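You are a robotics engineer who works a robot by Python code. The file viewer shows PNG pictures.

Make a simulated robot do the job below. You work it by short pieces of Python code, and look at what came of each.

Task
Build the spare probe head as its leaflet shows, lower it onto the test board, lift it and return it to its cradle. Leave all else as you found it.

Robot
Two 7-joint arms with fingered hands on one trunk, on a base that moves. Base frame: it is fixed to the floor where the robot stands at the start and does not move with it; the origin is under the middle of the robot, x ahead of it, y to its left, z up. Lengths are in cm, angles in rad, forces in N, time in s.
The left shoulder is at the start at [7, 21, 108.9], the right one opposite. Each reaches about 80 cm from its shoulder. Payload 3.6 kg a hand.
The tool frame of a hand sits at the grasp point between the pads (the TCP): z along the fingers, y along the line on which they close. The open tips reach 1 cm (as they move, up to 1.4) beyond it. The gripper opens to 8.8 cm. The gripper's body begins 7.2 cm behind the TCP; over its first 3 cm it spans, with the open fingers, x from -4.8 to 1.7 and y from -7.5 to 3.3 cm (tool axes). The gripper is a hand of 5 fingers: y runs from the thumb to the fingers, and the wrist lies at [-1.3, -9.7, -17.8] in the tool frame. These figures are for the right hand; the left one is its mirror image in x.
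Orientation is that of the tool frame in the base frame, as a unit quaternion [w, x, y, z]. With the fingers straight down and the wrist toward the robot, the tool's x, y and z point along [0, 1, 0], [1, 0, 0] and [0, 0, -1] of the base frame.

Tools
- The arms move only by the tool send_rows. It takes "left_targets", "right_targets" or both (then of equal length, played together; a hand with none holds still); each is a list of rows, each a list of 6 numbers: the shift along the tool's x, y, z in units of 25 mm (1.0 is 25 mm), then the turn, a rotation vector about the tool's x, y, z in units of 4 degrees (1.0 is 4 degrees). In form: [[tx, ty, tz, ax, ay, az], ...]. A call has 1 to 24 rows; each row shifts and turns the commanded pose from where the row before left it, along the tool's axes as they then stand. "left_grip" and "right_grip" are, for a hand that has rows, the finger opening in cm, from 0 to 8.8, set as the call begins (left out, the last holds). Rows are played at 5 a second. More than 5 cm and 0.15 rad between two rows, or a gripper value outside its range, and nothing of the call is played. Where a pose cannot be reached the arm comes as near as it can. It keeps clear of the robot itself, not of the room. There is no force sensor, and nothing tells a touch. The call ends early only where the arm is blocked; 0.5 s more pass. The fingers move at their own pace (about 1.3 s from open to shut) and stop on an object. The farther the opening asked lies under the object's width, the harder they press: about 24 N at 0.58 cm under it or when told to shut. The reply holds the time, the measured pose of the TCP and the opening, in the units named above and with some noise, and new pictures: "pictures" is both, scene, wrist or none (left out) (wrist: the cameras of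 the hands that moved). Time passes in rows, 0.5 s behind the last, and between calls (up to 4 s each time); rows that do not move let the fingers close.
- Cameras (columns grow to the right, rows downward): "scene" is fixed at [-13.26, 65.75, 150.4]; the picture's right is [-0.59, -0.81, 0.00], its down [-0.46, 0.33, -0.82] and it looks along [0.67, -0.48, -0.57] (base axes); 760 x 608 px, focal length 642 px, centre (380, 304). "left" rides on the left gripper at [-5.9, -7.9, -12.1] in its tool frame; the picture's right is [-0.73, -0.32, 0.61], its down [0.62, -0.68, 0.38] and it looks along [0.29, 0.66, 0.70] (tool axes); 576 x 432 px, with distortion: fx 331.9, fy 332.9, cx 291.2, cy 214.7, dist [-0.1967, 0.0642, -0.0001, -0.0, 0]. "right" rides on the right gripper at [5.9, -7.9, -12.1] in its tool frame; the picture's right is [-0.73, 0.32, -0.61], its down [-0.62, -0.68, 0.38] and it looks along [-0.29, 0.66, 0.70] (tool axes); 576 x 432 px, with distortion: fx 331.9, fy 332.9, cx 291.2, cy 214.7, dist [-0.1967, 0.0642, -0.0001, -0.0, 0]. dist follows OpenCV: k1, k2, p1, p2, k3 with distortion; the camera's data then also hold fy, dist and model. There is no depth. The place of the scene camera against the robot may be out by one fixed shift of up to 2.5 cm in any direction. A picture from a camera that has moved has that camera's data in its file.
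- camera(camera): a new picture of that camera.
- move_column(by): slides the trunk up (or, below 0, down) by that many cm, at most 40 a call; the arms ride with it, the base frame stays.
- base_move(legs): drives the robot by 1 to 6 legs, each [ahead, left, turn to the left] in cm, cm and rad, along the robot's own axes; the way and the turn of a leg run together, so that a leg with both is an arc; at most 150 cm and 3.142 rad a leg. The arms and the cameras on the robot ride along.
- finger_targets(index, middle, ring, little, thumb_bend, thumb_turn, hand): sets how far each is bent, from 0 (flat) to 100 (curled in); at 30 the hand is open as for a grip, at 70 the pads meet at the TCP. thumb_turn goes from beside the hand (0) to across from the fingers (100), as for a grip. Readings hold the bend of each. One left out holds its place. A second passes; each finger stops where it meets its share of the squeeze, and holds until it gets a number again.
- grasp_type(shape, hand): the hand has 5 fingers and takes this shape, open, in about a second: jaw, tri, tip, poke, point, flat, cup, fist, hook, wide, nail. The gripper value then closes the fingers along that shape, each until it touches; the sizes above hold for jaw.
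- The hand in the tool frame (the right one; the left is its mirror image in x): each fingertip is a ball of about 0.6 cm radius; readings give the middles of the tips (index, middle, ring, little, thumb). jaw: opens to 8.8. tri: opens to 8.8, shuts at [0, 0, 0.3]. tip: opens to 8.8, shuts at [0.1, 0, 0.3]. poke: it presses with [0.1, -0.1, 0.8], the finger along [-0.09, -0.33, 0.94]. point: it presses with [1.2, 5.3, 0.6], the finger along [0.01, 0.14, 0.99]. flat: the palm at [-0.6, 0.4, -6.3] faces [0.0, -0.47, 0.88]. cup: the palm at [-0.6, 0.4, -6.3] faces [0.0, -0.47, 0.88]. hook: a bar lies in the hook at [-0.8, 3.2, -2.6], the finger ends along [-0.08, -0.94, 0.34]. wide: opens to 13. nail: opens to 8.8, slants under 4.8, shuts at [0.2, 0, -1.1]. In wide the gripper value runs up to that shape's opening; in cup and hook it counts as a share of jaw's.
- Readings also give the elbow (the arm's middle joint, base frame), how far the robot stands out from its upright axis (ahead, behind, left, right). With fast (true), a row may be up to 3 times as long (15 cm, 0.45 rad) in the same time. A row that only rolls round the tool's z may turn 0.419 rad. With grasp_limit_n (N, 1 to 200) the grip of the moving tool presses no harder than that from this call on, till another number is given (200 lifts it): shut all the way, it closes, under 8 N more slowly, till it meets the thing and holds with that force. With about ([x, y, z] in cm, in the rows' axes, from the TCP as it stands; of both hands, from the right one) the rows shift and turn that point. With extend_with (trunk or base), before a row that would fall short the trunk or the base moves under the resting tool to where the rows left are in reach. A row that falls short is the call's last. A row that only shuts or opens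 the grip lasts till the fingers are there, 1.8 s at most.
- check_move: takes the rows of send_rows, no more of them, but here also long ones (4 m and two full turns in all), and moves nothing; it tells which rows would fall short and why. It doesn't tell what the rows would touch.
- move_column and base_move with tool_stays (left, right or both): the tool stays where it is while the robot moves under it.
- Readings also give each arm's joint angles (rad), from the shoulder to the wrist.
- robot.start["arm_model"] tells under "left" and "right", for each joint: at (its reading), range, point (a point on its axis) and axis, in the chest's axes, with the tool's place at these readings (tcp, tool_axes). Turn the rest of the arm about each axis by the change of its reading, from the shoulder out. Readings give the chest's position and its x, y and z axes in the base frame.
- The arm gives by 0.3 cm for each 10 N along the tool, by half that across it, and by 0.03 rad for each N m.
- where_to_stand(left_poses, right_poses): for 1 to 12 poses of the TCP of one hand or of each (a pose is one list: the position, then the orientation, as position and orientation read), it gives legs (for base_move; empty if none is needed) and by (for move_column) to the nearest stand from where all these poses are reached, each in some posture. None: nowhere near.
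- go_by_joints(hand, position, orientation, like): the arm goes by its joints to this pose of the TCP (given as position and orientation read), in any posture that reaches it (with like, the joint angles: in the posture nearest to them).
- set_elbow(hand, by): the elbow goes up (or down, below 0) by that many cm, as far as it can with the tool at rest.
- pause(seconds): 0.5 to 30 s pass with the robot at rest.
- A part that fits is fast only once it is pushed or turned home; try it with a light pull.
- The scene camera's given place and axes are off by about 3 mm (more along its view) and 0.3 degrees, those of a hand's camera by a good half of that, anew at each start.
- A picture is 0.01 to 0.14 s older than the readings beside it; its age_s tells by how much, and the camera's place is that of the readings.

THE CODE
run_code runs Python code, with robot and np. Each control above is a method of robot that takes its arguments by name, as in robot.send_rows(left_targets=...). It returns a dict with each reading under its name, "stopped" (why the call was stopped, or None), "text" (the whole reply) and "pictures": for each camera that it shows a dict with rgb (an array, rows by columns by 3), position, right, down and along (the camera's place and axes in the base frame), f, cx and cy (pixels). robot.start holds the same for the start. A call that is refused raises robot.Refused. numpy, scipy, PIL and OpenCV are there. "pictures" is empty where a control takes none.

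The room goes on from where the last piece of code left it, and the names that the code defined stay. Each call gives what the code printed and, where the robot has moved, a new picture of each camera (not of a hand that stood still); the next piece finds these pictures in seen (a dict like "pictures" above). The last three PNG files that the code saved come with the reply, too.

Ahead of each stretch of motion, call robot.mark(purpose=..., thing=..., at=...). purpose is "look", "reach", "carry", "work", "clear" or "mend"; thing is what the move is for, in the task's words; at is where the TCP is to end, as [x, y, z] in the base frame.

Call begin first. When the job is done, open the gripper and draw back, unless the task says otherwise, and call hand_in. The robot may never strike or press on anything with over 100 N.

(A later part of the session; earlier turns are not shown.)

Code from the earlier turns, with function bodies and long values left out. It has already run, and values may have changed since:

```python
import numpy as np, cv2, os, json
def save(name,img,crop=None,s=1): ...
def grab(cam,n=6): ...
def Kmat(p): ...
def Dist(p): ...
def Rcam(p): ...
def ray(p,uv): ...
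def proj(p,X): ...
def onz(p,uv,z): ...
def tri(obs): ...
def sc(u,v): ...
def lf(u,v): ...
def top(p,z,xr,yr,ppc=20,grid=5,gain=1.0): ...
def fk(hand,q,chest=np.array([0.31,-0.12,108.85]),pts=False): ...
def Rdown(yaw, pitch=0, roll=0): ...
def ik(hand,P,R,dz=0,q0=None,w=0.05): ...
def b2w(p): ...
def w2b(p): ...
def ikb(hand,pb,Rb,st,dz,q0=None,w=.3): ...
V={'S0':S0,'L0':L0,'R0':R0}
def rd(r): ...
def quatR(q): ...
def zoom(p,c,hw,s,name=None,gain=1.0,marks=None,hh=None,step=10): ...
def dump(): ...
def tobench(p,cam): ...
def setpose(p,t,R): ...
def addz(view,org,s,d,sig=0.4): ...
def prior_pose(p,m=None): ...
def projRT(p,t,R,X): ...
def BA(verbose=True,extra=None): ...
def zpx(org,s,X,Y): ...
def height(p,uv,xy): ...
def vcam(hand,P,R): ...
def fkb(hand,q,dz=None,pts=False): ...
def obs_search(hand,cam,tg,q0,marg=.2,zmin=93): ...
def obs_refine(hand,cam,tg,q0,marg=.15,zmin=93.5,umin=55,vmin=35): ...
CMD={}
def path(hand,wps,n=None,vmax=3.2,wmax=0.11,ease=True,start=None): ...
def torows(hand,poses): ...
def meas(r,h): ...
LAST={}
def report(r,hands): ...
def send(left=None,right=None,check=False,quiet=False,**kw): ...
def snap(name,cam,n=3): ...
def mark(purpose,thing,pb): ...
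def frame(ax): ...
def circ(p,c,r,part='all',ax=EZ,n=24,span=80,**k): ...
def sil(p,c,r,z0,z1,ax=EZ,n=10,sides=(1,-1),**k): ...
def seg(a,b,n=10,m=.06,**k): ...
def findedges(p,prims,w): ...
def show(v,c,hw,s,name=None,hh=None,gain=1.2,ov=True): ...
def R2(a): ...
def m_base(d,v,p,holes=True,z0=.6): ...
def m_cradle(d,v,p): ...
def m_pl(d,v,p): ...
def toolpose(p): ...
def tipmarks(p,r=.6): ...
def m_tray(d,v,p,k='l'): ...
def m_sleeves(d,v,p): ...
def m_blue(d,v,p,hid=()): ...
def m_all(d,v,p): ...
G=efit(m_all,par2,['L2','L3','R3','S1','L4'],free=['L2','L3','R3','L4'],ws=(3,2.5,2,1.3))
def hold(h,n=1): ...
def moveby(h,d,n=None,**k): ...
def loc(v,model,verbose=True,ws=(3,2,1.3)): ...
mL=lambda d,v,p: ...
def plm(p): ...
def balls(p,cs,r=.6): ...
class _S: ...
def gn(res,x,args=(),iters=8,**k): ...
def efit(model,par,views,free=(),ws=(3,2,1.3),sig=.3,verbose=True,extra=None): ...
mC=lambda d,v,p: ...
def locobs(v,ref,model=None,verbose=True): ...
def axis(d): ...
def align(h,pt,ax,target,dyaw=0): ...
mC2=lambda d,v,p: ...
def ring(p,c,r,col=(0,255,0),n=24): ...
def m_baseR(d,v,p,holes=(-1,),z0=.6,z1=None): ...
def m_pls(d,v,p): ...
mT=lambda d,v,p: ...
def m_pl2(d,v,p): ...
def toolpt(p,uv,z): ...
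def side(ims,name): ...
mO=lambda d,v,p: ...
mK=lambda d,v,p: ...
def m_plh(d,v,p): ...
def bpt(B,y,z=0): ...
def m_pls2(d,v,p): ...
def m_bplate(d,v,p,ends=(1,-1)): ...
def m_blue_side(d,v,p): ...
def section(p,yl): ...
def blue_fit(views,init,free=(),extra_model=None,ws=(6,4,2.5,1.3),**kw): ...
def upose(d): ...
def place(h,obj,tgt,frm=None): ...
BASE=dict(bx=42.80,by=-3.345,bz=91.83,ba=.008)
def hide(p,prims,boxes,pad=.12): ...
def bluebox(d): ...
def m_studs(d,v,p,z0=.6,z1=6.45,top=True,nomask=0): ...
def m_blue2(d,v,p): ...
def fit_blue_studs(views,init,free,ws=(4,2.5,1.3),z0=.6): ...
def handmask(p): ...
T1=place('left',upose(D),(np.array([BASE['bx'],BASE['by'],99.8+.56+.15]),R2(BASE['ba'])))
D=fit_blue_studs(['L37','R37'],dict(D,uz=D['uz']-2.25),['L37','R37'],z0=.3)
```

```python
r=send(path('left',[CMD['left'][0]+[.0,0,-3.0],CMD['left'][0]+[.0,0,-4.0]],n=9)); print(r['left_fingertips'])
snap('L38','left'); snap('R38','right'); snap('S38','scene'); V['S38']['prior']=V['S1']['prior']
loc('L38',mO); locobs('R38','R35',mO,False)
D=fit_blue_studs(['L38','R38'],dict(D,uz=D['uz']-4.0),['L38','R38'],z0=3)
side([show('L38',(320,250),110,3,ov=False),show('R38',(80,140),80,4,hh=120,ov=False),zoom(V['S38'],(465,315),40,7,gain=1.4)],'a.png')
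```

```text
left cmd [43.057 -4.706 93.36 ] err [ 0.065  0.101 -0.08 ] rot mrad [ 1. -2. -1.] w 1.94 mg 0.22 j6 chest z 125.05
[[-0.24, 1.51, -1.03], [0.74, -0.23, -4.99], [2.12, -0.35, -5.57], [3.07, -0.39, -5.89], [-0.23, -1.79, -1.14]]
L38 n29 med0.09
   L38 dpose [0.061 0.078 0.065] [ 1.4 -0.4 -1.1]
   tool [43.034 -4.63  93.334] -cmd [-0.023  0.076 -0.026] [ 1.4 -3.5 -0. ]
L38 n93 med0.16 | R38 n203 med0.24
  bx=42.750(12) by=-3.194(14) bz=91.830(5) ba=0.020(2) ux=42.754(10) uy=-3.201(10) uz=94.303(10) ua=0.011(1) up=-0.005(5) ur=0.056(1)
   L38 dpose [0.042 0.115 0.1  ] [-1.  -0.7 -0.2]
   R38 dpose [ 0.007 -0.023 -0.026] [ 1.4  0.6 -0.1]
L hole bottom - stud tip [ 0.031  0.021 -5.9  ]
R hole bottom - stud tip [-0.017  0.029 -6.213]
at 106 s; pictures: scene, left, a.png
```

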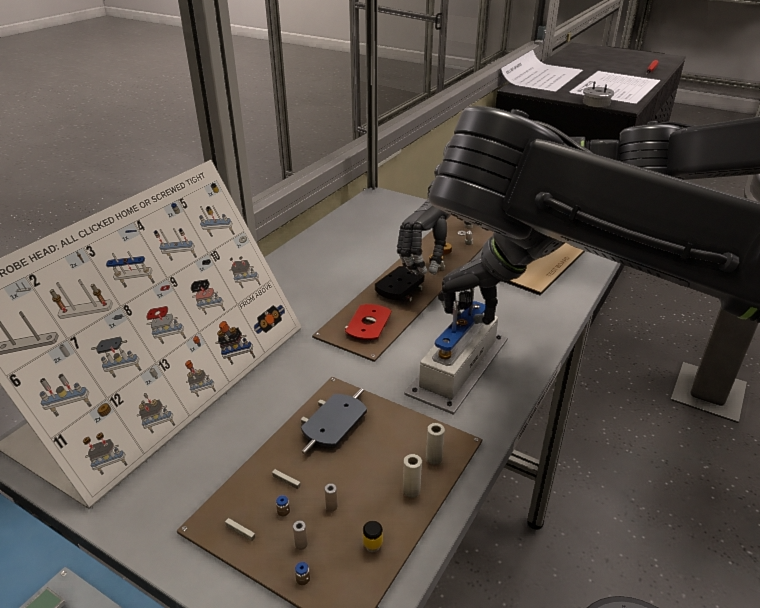

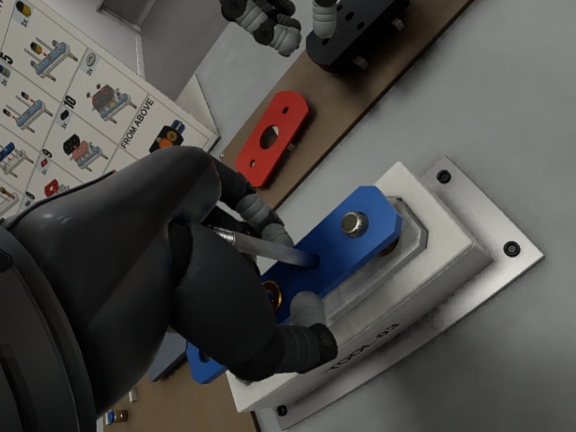

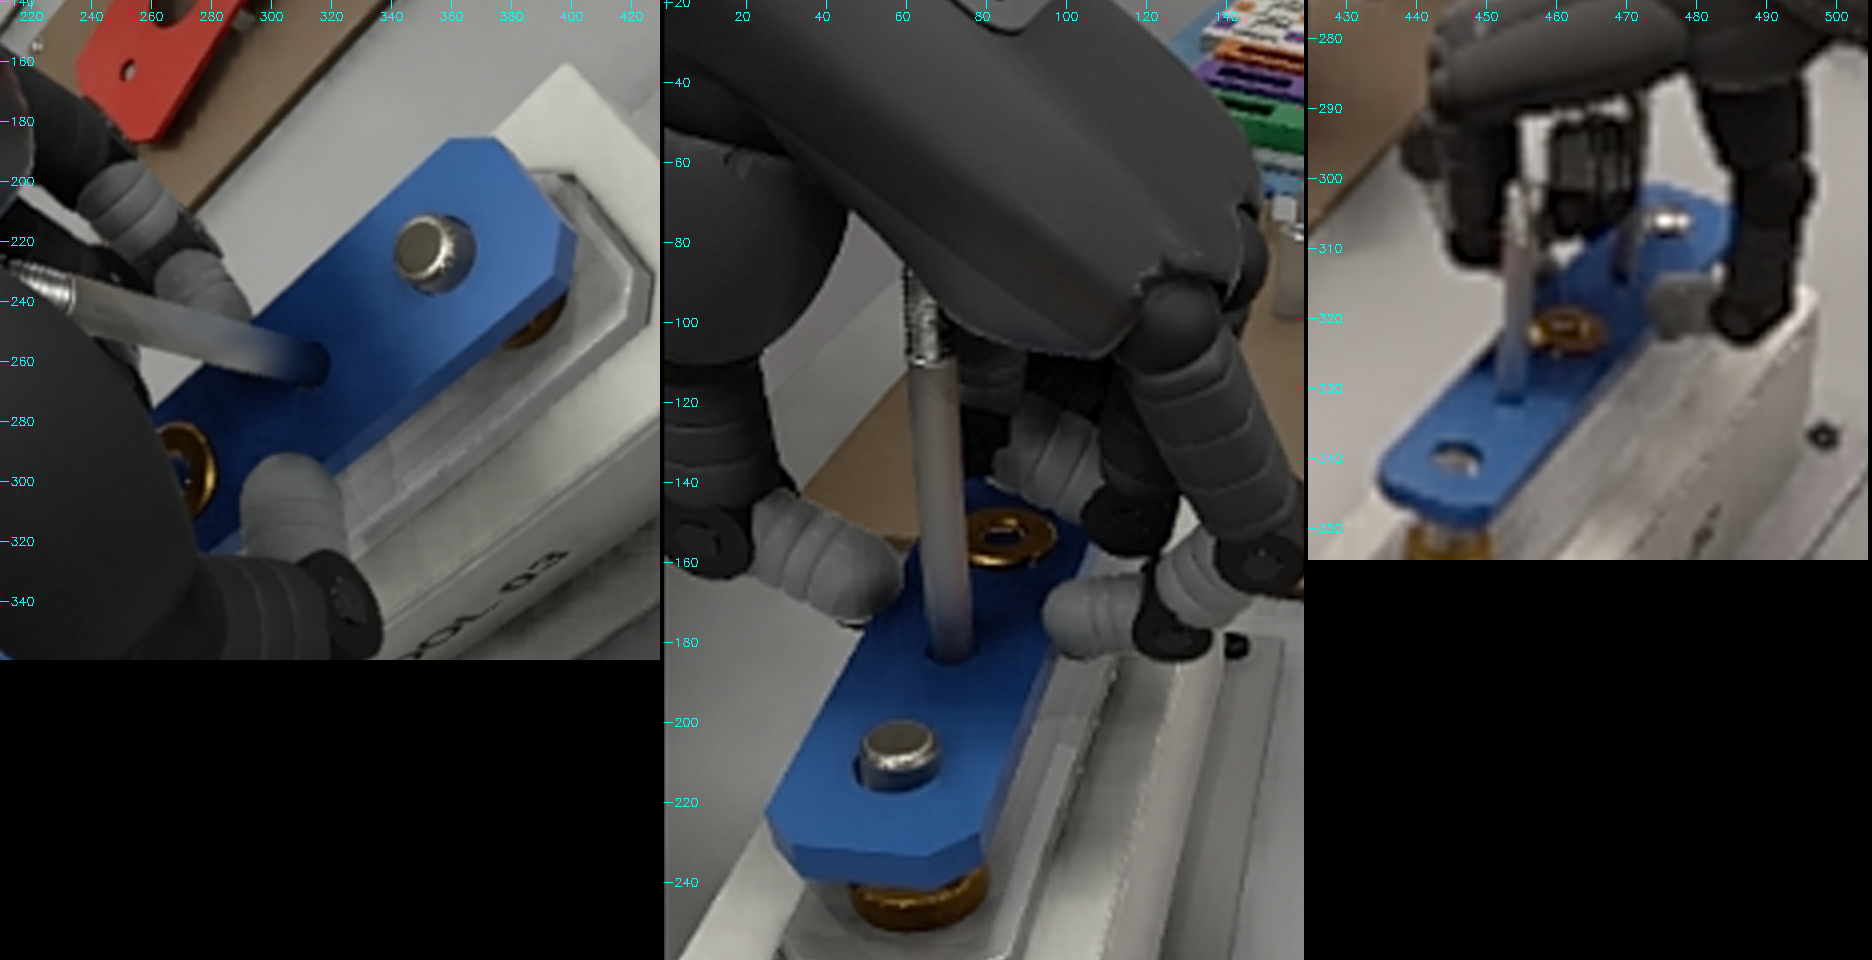

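```python
mark('clear','let go of the blue plate',[43,-4.7,102])
r=send(hold('left'),left_grip=3.5)
pl=path('left',[CMD['left'][0]+[0,0,7.6]],n=5,ease=False)
pl+=path('left',[([42,-2,103],Rdown(-3,0,0)),([40,3,103.5],Rdown(-8))],n=5,start=pl[-1])
r=send(pl)
snap('L39','left'); snap('R39','right'); snap('S39','scene'); V['S39']['prior']=V['S1']['prior']
loc('L39',mO); locobs('R39','R35',mO,False)
D=fit_blue_studs(['L39','R39','S39'],dict(D,uz=93.0,ur=0,up=0),['L39','R39','S39'],z0=2)
side([show('L39',(420,220),110,4),show('R39',(80,170),80,4,hh=110)],'a.png')
```

```text
left cmd [43.057 -4.706 93.36 ] err [ 0.069  0.11  -0.06 ] rot mrad [ 1. -2. -1.] w 3.49 mg 0.22 j6 chest z 125.05
left cmd [ 40.    3.  103.5] err [-0.003 -0.098  0.07 ] rot mrad [-5. -7.  2.] w 3.49 mg 0.31 j6 chest z 124.77
L39 n70 med0.09
   L39 dpose [0.063 0.109 0.016] [-1.   0.4 -0.1]
   tool [ 40.047   2.94  103.585] -cmd [ 0.047 -0.06   0.085] [-6.9 -5.9 -0.1]
L39 n278 med0.11 | R39 n289 med0.19 | S39 n323 med0.16
  bx=42.800(8) by=-3.222(9) bz=91.831(5) ba=0.010(1) ux=42.776(5) uy=-3.246(7) uz=93.041(6) ua=0.005(1) up=0.002(4) ur=0.002(1)
   L39 dpose [0.018 0.124 0.001] [-1.4 -1.3 -0.3]
   R39 dpose [0.025 0.059 0.03 ] [-0.1  1.3  0.3]
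   S39 dpose [ 0.056 -0.038  0.175] [1.3 1.6 0.4]
L hole bottom - stud tip [-0.013 -0.022 -7.316]
R hole bottom - stud tip [-0.038 -0.022 -7.325]
at 110 s; pictures: scene, left, a.png
```

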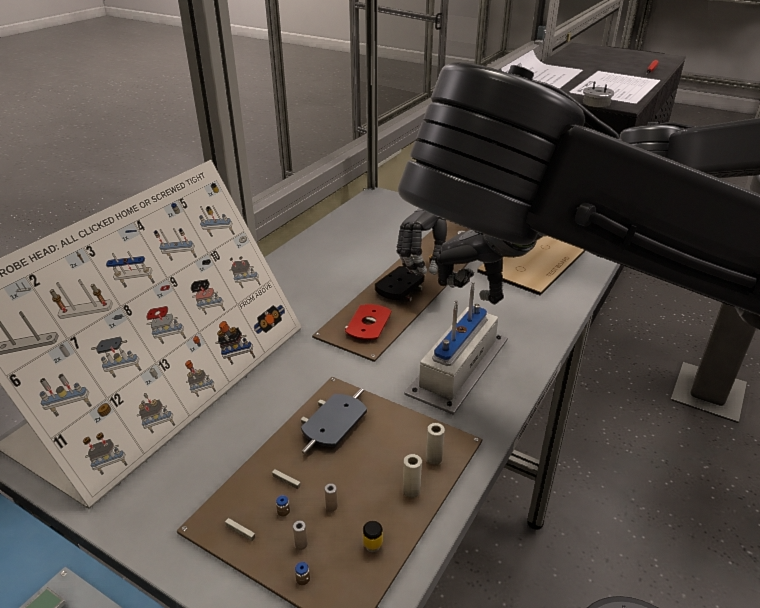

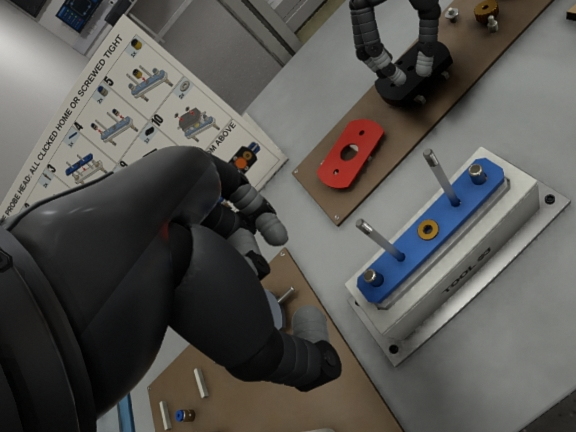

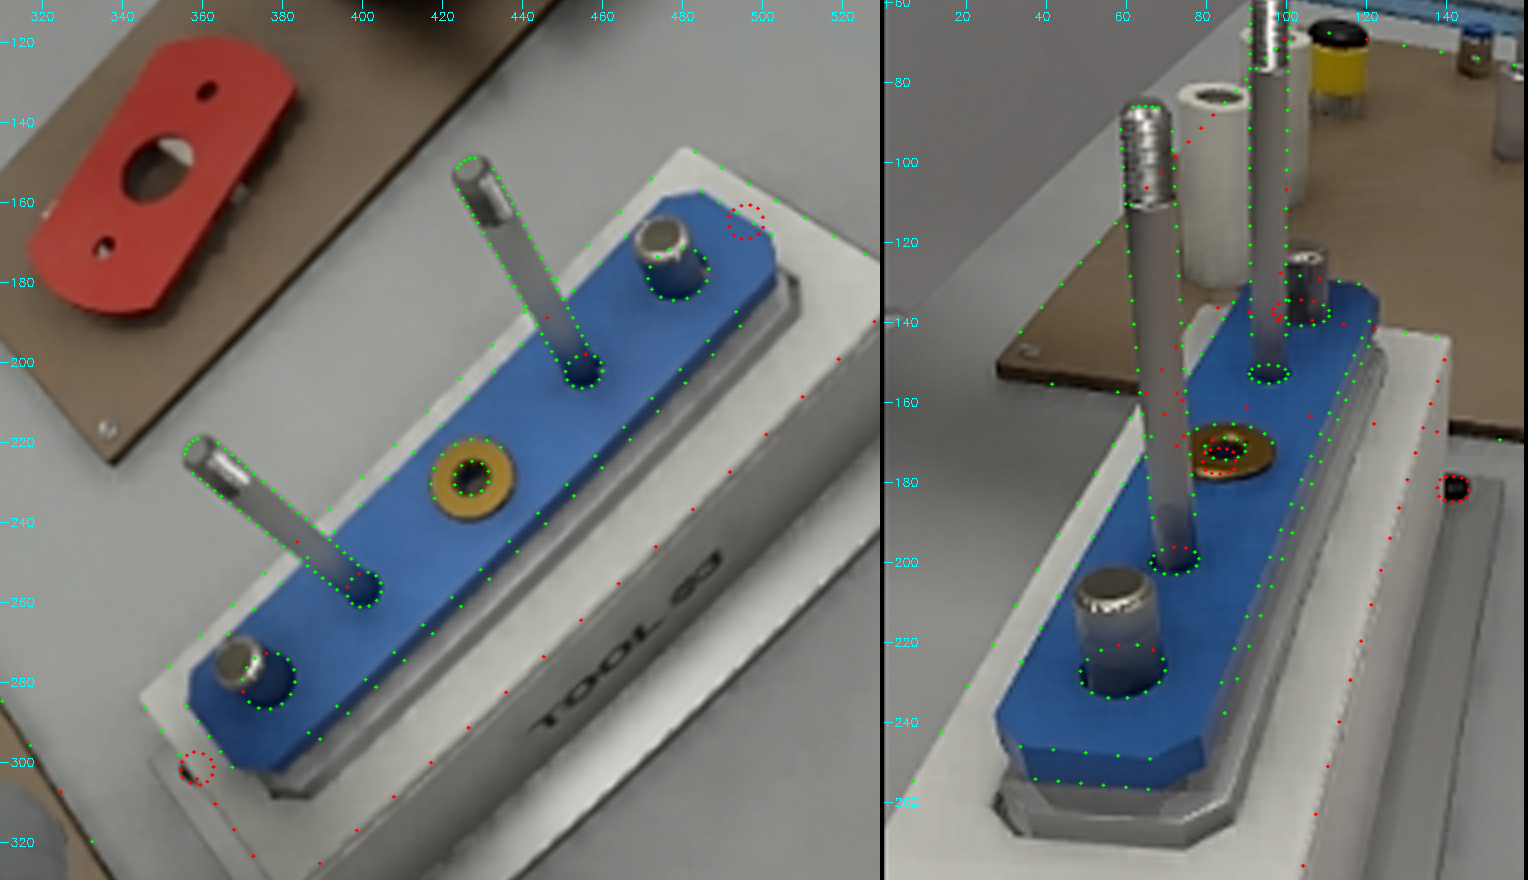

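```python
BASE.update(bx=D['bx'],by=D['by'],ba=D['ba']); BLUE={k:D[k] for k in ('ux','uy','uz','ua')}; G.update(BLUE)
def m_stem(d,v,p,nomask=0):
    c=np.array([d['x'],d['y'],d['z']]); a=axis(d)
    return [sil(p,c,.495,-1.2,-.15,ax=a,n=6,nomask=nomask),circ(p,c,.44,'back',ax=a,n=9,span=70,nomask=nomask)]
STEM={}
for s,nm in ((1,'L'),(-1,'R')):
    c=bpt(D,s*5.25); STEM[nm]=efit(m_stem,dict(x=(c[0],.1),y=(c[1],.1),z=(94.42,.05),tx=(0,.01),ty=(0,.01)),['L39','R39'],ws=(2,1.3))
R10_=Rdown(-12); f1=np.array([48.42,32.21,87.95])
mark('reach','first fitting',f1)
r=robot.grasp_type(shape='jaw',hand='left'); LAST.update(rd(r))
r=send(path('left',[([44,20,101],R10_),(f1+[-.3,-1,7],R10_),(f1-R10_@[.2,0,0]+[0,0,2.8],R10_)],n=15),left_grip=2.8); print(r['left_fingertips'])
p=snap('L40','left'); snap('R40','right'); snap('S40','scene')
mO=lambda d,v,p:m_cradle(d,v,p)+m_tray(d,v,p)
mW=lambda d,v,p:m_cradle(d,v,p)+m_tray(d,v,p)+m_sleeves(d,v,p)
P,R=loc('L40',mW); locobs('R40','R39',mO,False)
side([zoom(p,(330,290),50,9,gain=1.4,marks=[(proj(p,[[48.42,32.21,88.72],[48.42,32.21,86.67]]),(255,0,0))]),zoom(V['R40'],(190,80),35,10,gain=1.4)],'a.png')
```

```text
L39 n20 med0.51 | R39 n17 med0.13
  x=42.744(10) y=2.031(11) z=94.369(12) tx=-0.003(9) ty=0.000(9)
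L39 n21 med0.23 | R39 n21 med0.17
  x=42.837(7) y=-8.446(8) z=94.405(8) tx=0.002(8) ty=-0.001(9)
left cmd [48.378 32.014 90.75 ] err [-0.041 -0.045 -0.2  ] rot mrad [-3.  1.  2.] w 2.85 mg 0.43 j3 chest z 124.72
[[-0.44, 2.0, 0.38], [0.92, 1.99, 0.3], [2.29, 2.02, 0.02], [3.66, 2.19, -1.05], [0.04, -2.17, 0.2]]
L40 n16 med0.04
   L40 dpose [-0.02  -0.012 -0.032] [-0.4  0.5  0.1]
   tool [48.259 31.856 90.663] -cmd [-0.119 -0.158 -0.087] [-4.4  0.7  0.6]
at 116 s; pictures: scene, left, a.png
```

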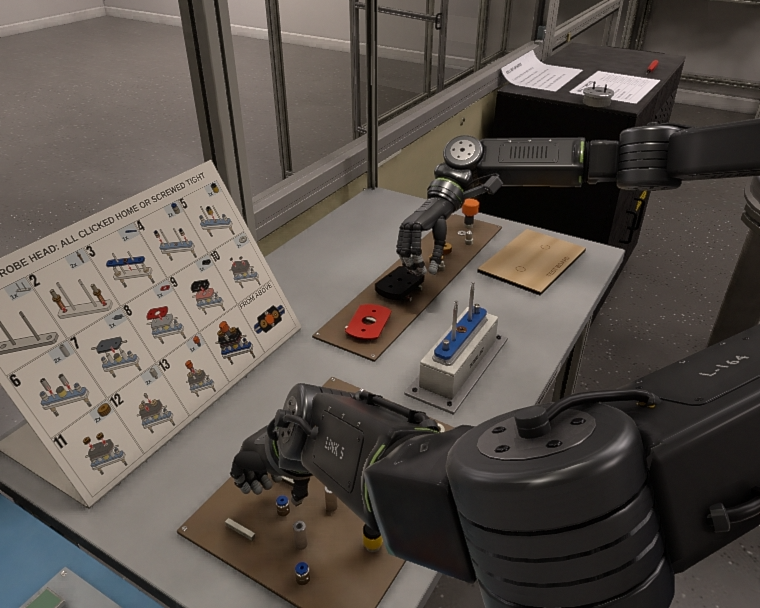

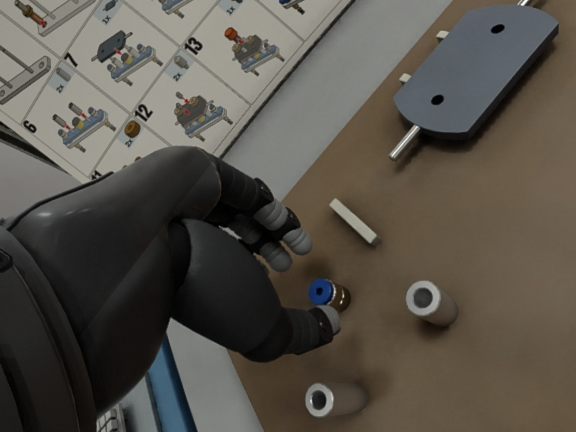

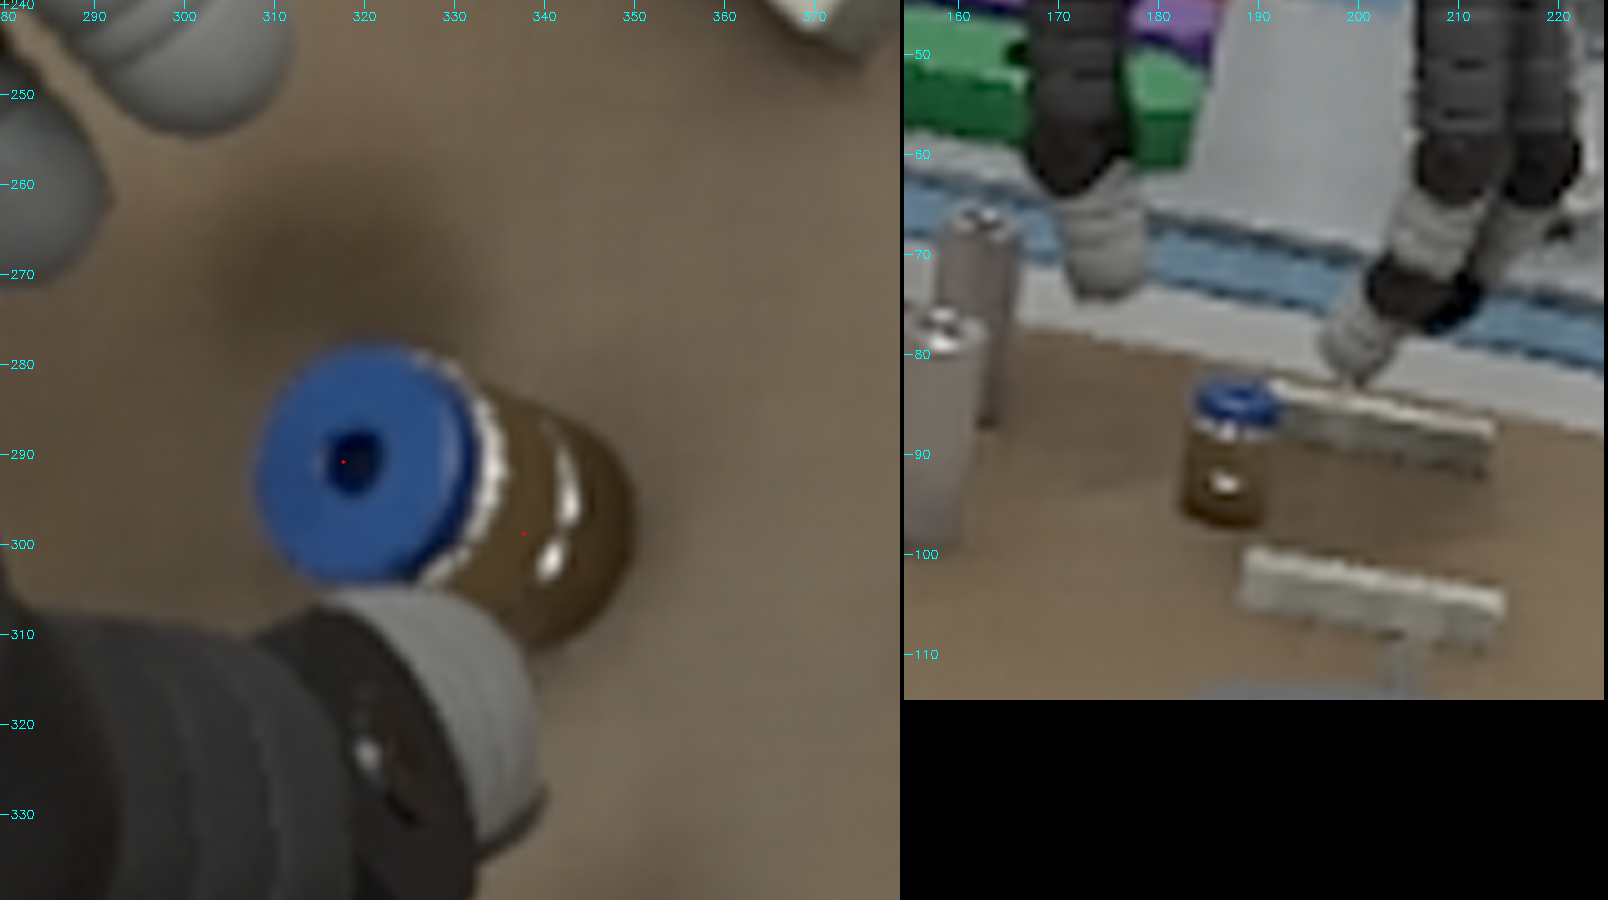

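```python
def m_fit(d,v,p,top=True,nomask=0):
    c=np.array([d['x'],d['y'],d['z']]); a=axis(d); k=dict(nomask=nomask)
    o=[sil(p,c,d['r'],.15,1.55,ax=a,n=7,**k),circ(p,c+a*.03,d['r']-.03,'front',ax=a,n=11,span=75,**k)]
    if top: o+=[circ(p,c+a*d['h'],d['rt'],'back',ax=a,n=11,span=85,**k),circ(p,c+a*d['h'],.17,ax=a,n=8,**k)]
    return o
F=efit(m_fit,dict(x=(48.42,.2),y=(32.21,.2),z=(86.67,.001),tx=(0,0),ty=(0,0),r=(.7,.05),rt=(.62,.05),h=(2.05,.1)),['L40'])
show('L40',(330,295),35,10,'a.png')
def grasp_at(h,v,obj_xy,z,off):
    """commanded position so that the object's axis lies at tool offset off; error taken from view v"""
    P,R=toolpose(V[v]); e=P-V[v]['cmd'][0]; e[2]=0
    return np.r_[obj_xy,z]-e-CMD[h][1]@np.array([off[0],off[1],0])*[1,1,0]
tgt=grasp_at('left','L40',[F['x'],F['y']],88.02,(.15,0)); print(tgt)
r=send(path('left',[tgt],n=4),left_grip=2.4)
r=send(hold('left'),left_grip=.8,grasp_limit_n=10); print(r['left_fingertips'],r['left_bend'])
p=snap('L41','left'); snap('R41','right')
side([zoom(p,(300,275),45,8,gain=1.5),zoom(V['R41'],(188,85),30,12,gain=1.4)],'b.png')
```

```text
L40 n34 med0.13
  x=48.340(11) y=32.147(10) z=86.670(1) r=0.742(9) rt=0.669(9) h=2.089(24)
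[48.428 32.159 88.02 ]
left cmd [48.428 32.159 88.02 ] err [ 0.065 -0.049  0.1  ] rot mrad [-3.  1. -1.] w 2.52 mg 0.44 j3 chest z 124.72
left cmd [48.428 32.159 88.02 ] err [ 0.065 -0.049  0.1  ] rot mrad [-3.  1.  2.] w 1.13 mg 0.44 j3 chest z 124.72
[[-0.48, 0.95, 0.22], [0.97, 1.12, 0.29], [2.31, 0.63, -0.05], [3.53, 0.74, -0.91], [0.01, -0.95, 0.21]] [67.0, 66.0, 70.0, 70.0, 65.0, 100.0]
at 118 s; pictures: scene, left, a.png, b.png
```

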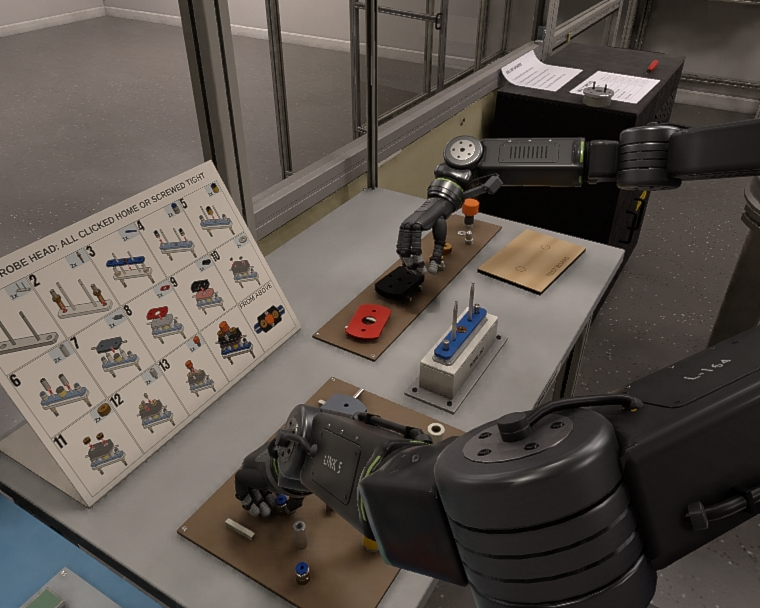

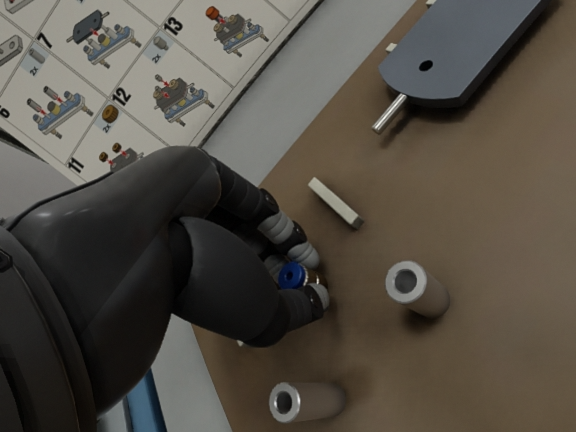

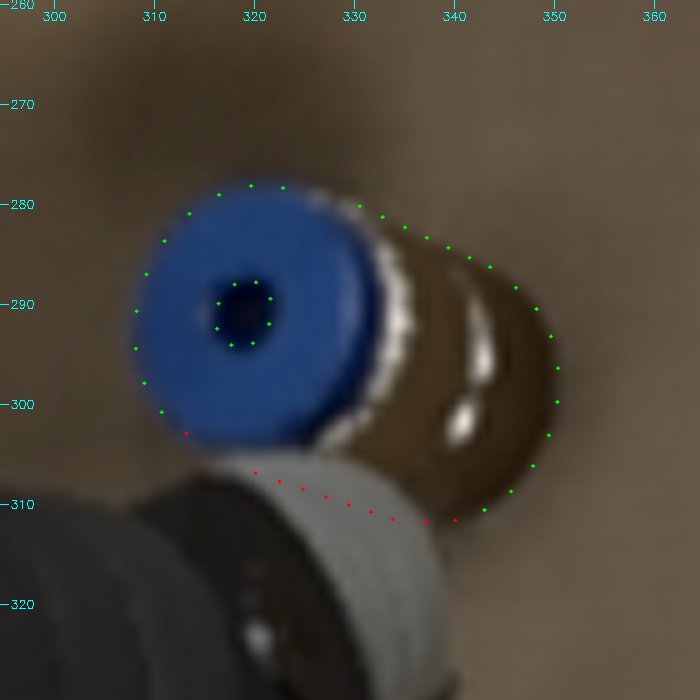

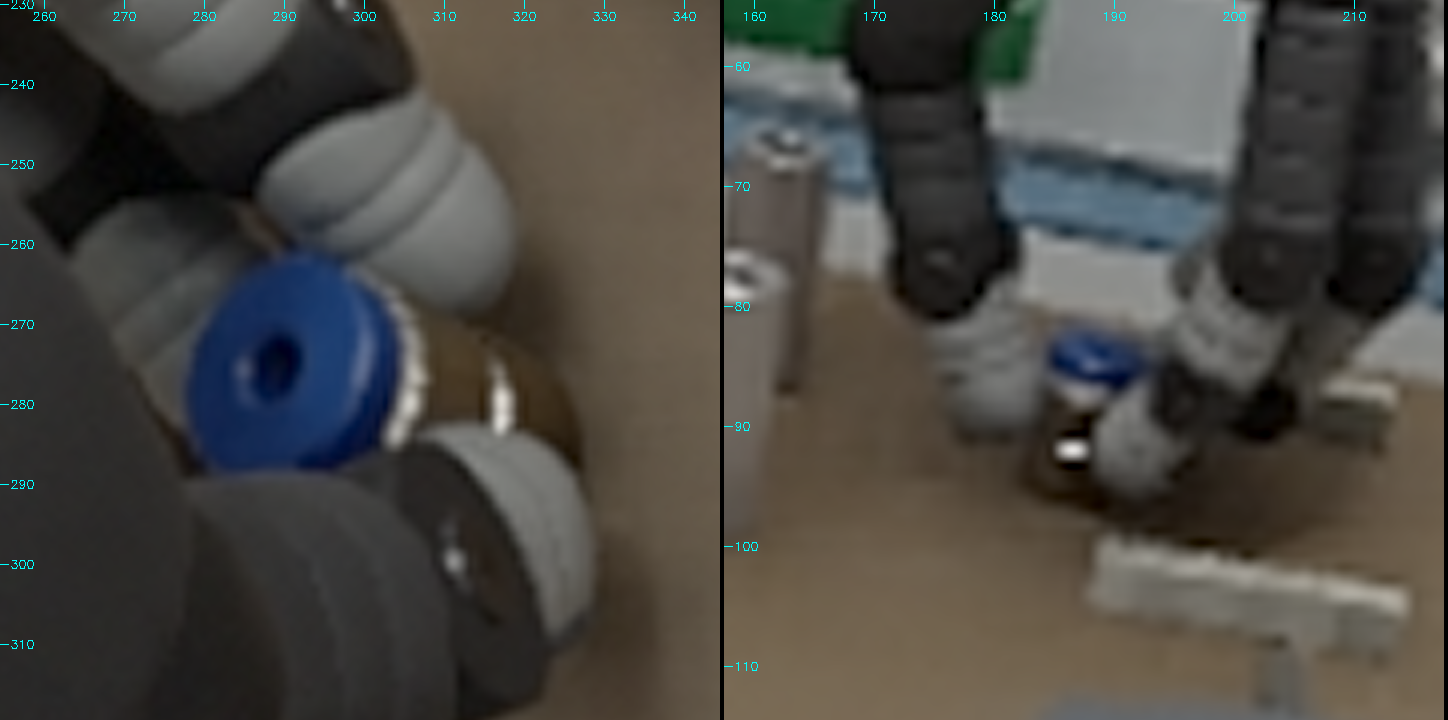

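```python
sR=np.array([STEM['R']['x'],STEM['R']['y'],94.42]); sL=np.array([STEM['L']['x'],STEM['L']['y'],94.42])
mark('carry','first fitting onto the right plunger',sR)
Rq=Rdown(-15,-6)
pl=path('left',[CMD['left'][0]+[0,0,4],([46,24,99],R10_),([42,6,103.5],Rq),([42.5,-6,103],Rq),([42.7,-8.55,101.2],Rq)],n=22)
r=send(pl); print(r['left_fingertips'])
snap('L42','left'); snap('R42','right'); snap('S42','scene'); V['S42']['prior']=V['S1']['prior']
P,R=loc('L42',mO); locobs('R42','R39',mO,False)
side([zoom(V['L42'],(310,280),55,6,gain=1.4),zoom(V['R42'],(70,85),70,5,gain=1.4),zoom(V['S42'],(475,280),30,10,gain=1.4)],'a.png')
```

```text
left cmd [ 42.7   -8.55 101.2 ] err [ 0.025 -0.027  0.13 ] rot mrad [-1.  0. -4.] w 1.06 mg 0.19 j6 chest z 124.98
[[-0.63, 0.91, 0.19], [0.99, 1.04, 0.22], [2.3, 0.54, -0.02], [3.48, 0.71, -1.0], [-0.03, -0.87, 0.21]]
L42 n51 med0.09
   L42 dpose [ 0.095 -0.     0.065] [-0.8  0.8 -1.7]
   tool [ 42.699  -8.593 101.304] -cmd [-0.001 -0.043  0.104] [-2.5 -0.1 -3.9]
at 124 s; pictures: scene, left, a.png
```

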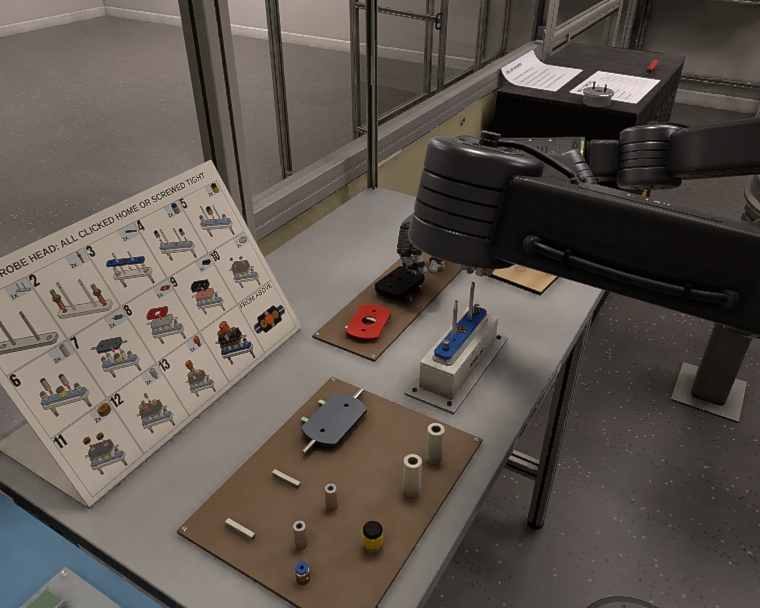

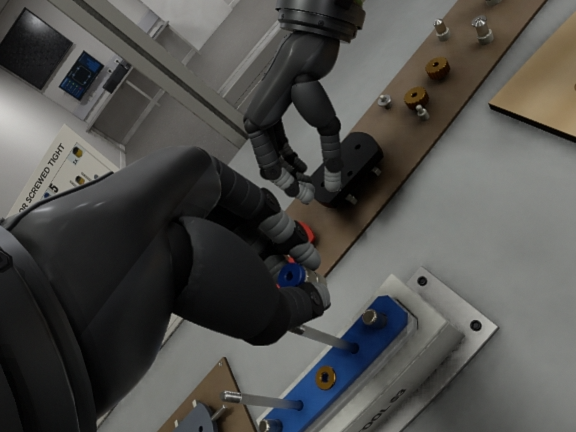

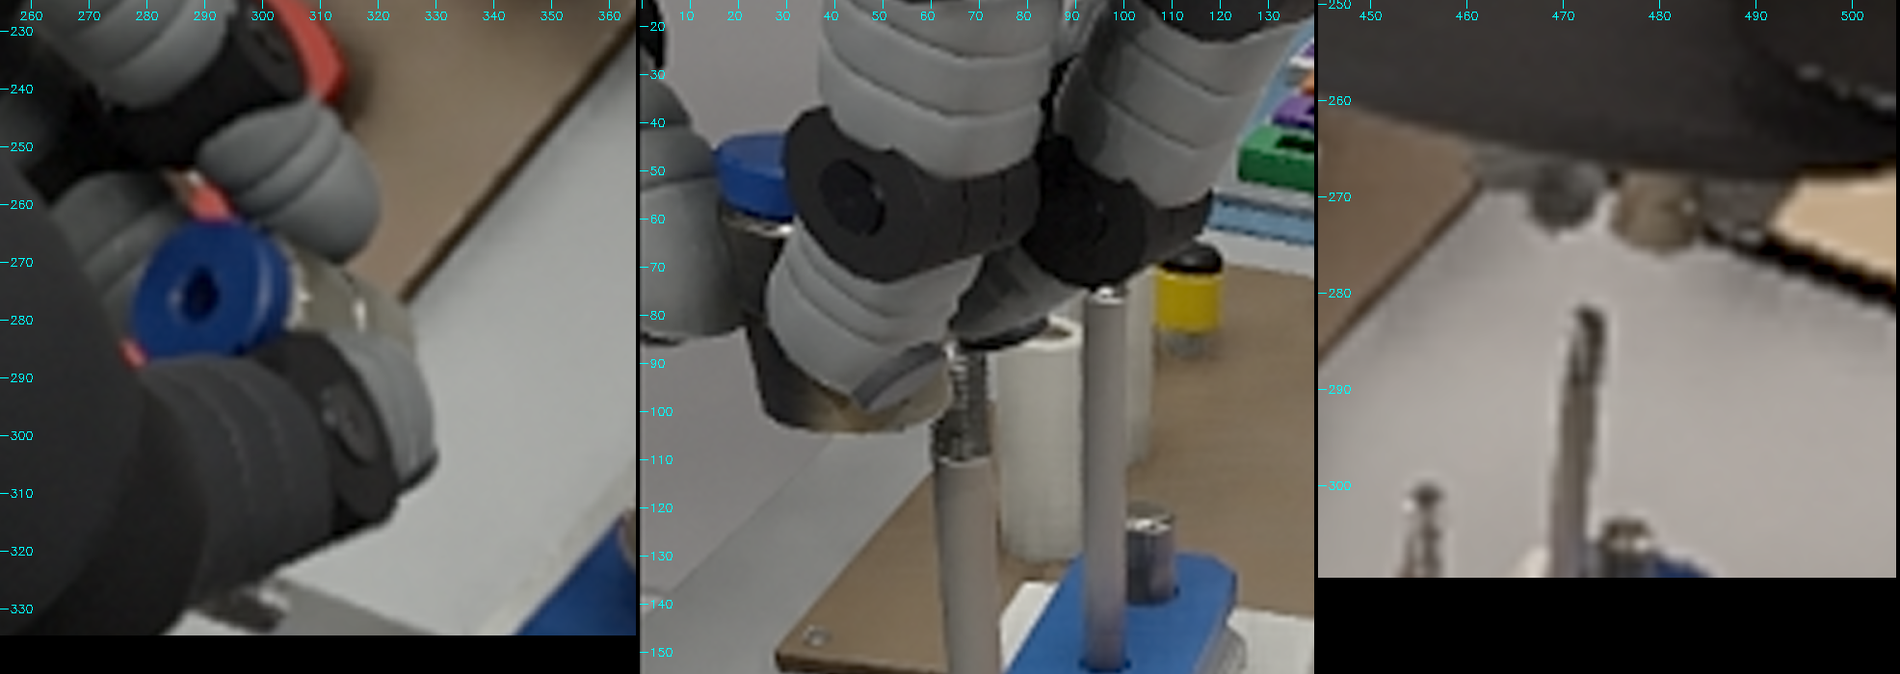

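```python
def m_fith(d,v,p):
    c=np.array([d['x'],d['y'],d['z']]); a=axis(d); k=dict(nomask=1); r,rt,h=d['r'],d['rt'],d['h']
    if p['cam']=='left':
        return [circ(p,c+a*h,rt,(95,215),ax=a,n=12,**k),circ(p,c+a*h,.17,ax=a,n=8,**k),sil(p,c,r,.15,1.3,ax=a,n=7,sides=(1,),**k),circ(p,c+a*.03,r-.03,(35,85),ax=a,n=6,**k)]
    if p['cam']=='right':
        return [circ(p,c+a*.03,r-.03,(-80,80),ax=a,n=16,**k),sil(p,c,r,.1,.5,ax=a,n=4,sides=(-1,),**k),circ(p,c+a*h,rt,(190,270),ax=a,n=8,**k),circ(p,c+a*(h-.42),rt,(-80,-25),ax=a,n=5,wt=.3,**k)]
    return [circ(p,c+a*.03,r-.03,(-70,70),ax=a,n=8,**k)]
t_=tri([(V['L42'],(289,276)),(V['R42'],(37,47))]); print(t_)
pf=dict(x=(t_[0][0],.3),y=(t_[0][1],.3),z=(t_[0][2]-2.08,.3),tx=(0,.1),ty=(0,.1),r=(.745,.02),rt=(.67,.02),h=(2.09,.04))
D=efit(m_fith,pf,['L42','R42'],ws=(5,3,2,1.3))
side([show('L42',(305,278),35,10),show('R42',(45,75),42,8)],'a.png')
```

```text
(array([ 42.691,  -8.415, 102.083]), [array([-0.6, -0.1]), array([-0.5,  0.5])])
L42 n32 med0.28 | R42 n33 med0.30
  x=42.837(7) y=-8.378(12) z=100.039(6) tx=-0.091(6) ty=-0.027(8) r=0.758(7) rt=0.643(7) h=2.079(9)
at 124 s; pictures: a.png
```

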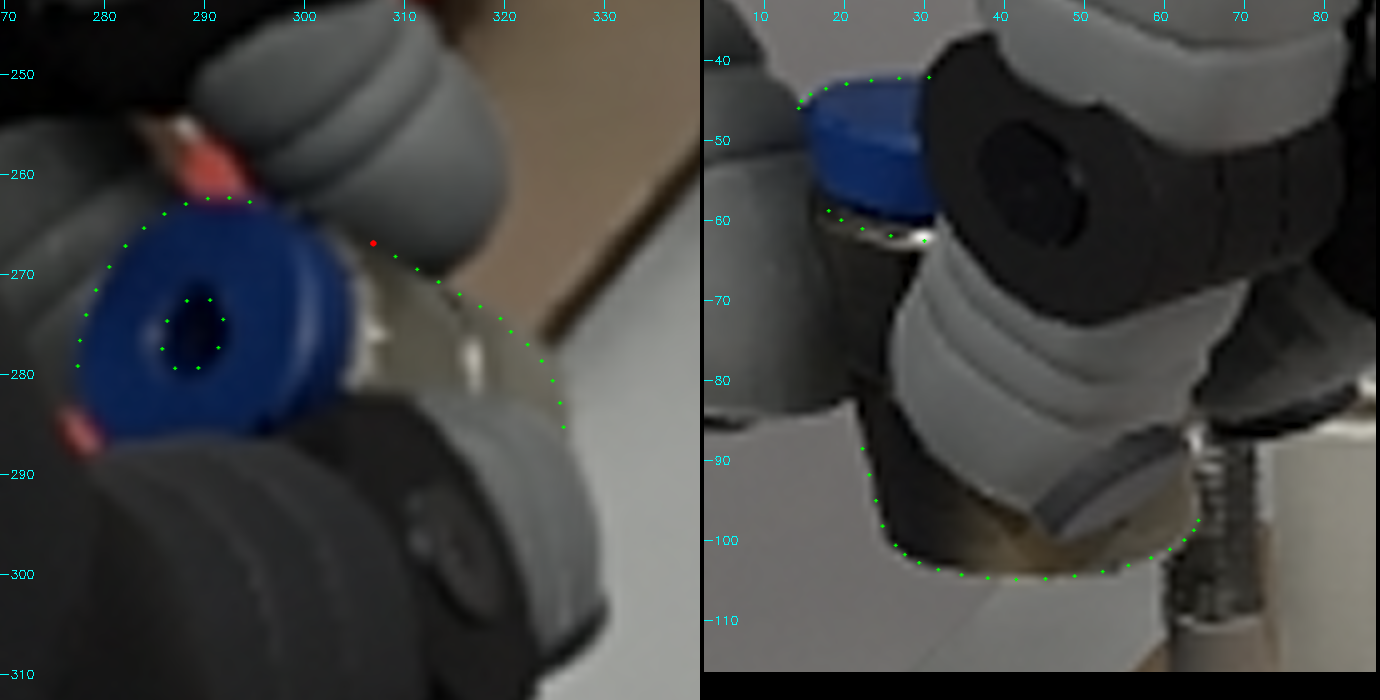

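```python
c=np.array([D['x'],D['y'],D['z']]); a=axis(D)
T1=align('left',c,a,sR+[0,0,.35],dyaw=np.radians(-6))
pl=path('left',[(T1[0]+[0,0,4.6],T1[1]),T1],n=8)
r=send(pl); print(r['left_fingertips'])
snap('L43','left'); snap('R43','right')
P,R=loc('L43',mO); locobs('R43','R39',mO,False)
pf=dict(x=(sR[0],.3),y=(sR[1],.3),z=(94.8,.3),tx=(0,.05),ty=(0,.05),r=(.755,.01),rt=(.65,.01),h=(2.08,.01))
D=efit(m_fith,pf,['L43','R43'],ws=(4,2.5,1.3))
side([show('L43',(315,280),45,8),show('R43',(60,195),50,7)],'a.png')
```

```text
left cmd [42.792 -8.582 95.943] err [ 0.075 -0.044  0.177] rot mrad [-6.  0.  5.] w 1.03 mg 0.38 j6 chest z 125.11
[[-0.48, 0.93, 0.3], [0.84, 1.12, 0.39], [2.3, 0.54, -0.02], [3.48, 0.71, -1.0], [-0.02, -1.09, 0.23]]
L43 n50 med0.15
   L43 dpose [0.03  0.021 0.03 ] [-0.7  3.  -1.7]
   tool [42.87 -8.61 96.15] -cmd [ 0.078 -0.028  0.207] [-5.4  0.3  1.9]
L43 n30 med0.23 | R43 n33 med0.29
  x=42.862(7) y=-8.450(11) z=94.763(8) tx=0.007(6) ty=0.061(8) r=0.758(6) rt=0.652(7) h=2.086(8)
at 127 s; pictures: scene, left, a.png
```

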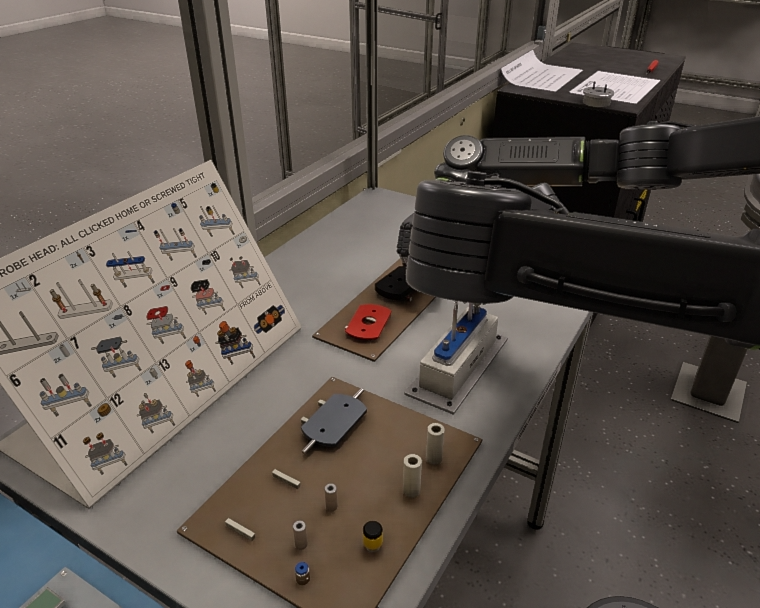

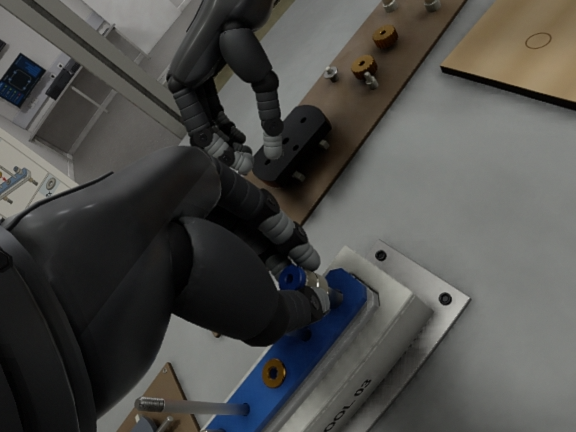

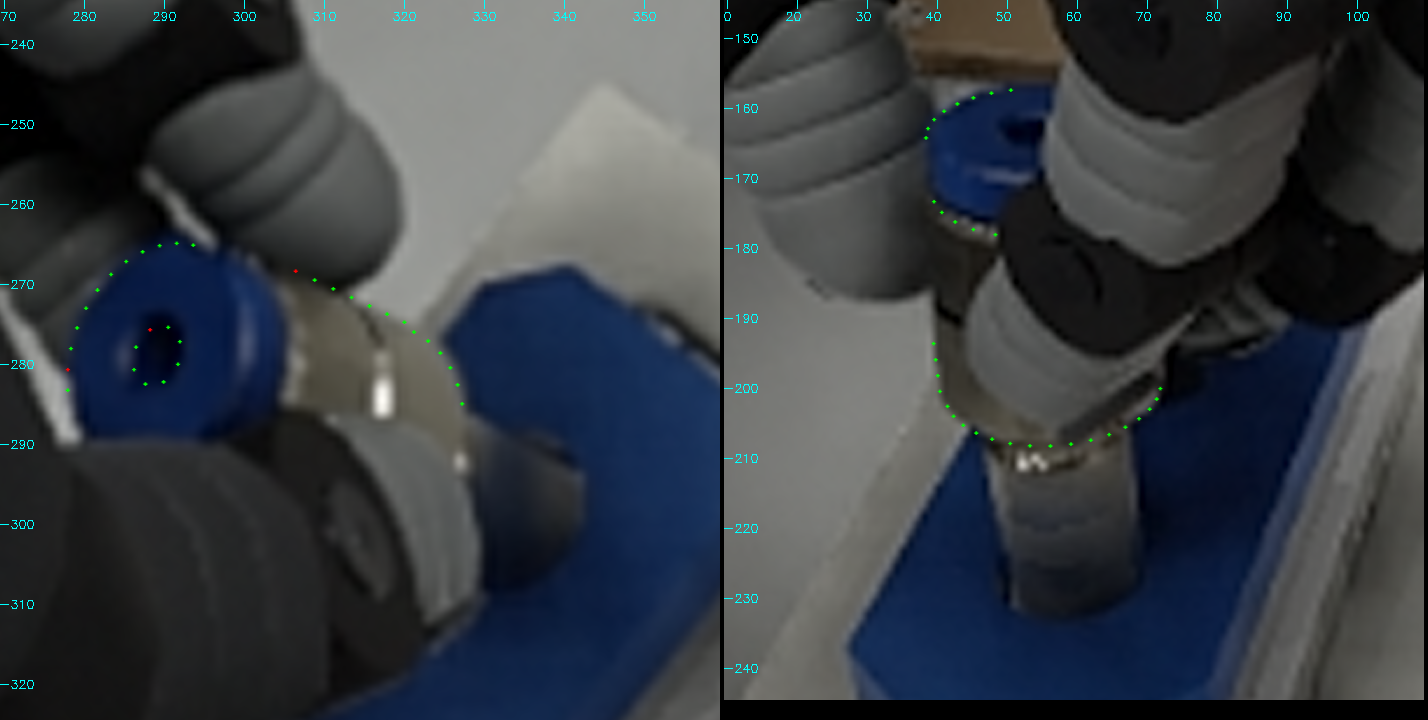

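```python
c=np.array([D['x'],D['y'],D['z']]); a=np.array([D['tx'],.04,1]); a/=np.linalg.norm(a)
T1=align('left',c,a,sR+[0,0,.15])
pl=path('left',[T1],n=1)+path('left',[T1[0]-[0,0,.95]],n=3,start=T1)
r=send(pl); print(r['left_fingertips'])
snap('L44','left'); snap('R44','right')
P,R=loc('L44',mO); locobs('R44','R39',mO,False)
pf.update(z=(93.7,.3)); D=efit(m_fith,pf,['L44','R44'],ws=(4,2.5,1.3))
side([show('L44',(315,280),45,6),show('R44',(60,205),45,6)],'a.png')
```

```text
left cmd [42.759 -8.625 94.794] err [ 0.088 -0.101  0.176] rot mrad [-1. -2.  1.] w 1.0 mg 0.35 j6 chest z 125.11
[[-0.48, 0.93, 0.3], [0.86, 0.99, 0.23], [2.3, 0.54, -0.02], [3.48, 0.71, -1.0], [-0.05, -0.98, 0.27]]
L44 n48 med0.21
   L44 dpose [0.112 0.033 0.046] [-1.5  4.2 -2.2]
   tool [42.766 -8.633 95.017] -cmd [ 0.007 -0.008  0.223] [-0.5  0.8 -1.4]
L44 n31 med0.18 | R44 n33 med0.31
  x=42.773(8) y=-8.416(12) z=93.647(9) tx=0.040(6) ty=0.023(8) r=0.753(7) rt=0.668(7) h=2.083(8)
at 128 s; pictures: scene, left, a.png
```

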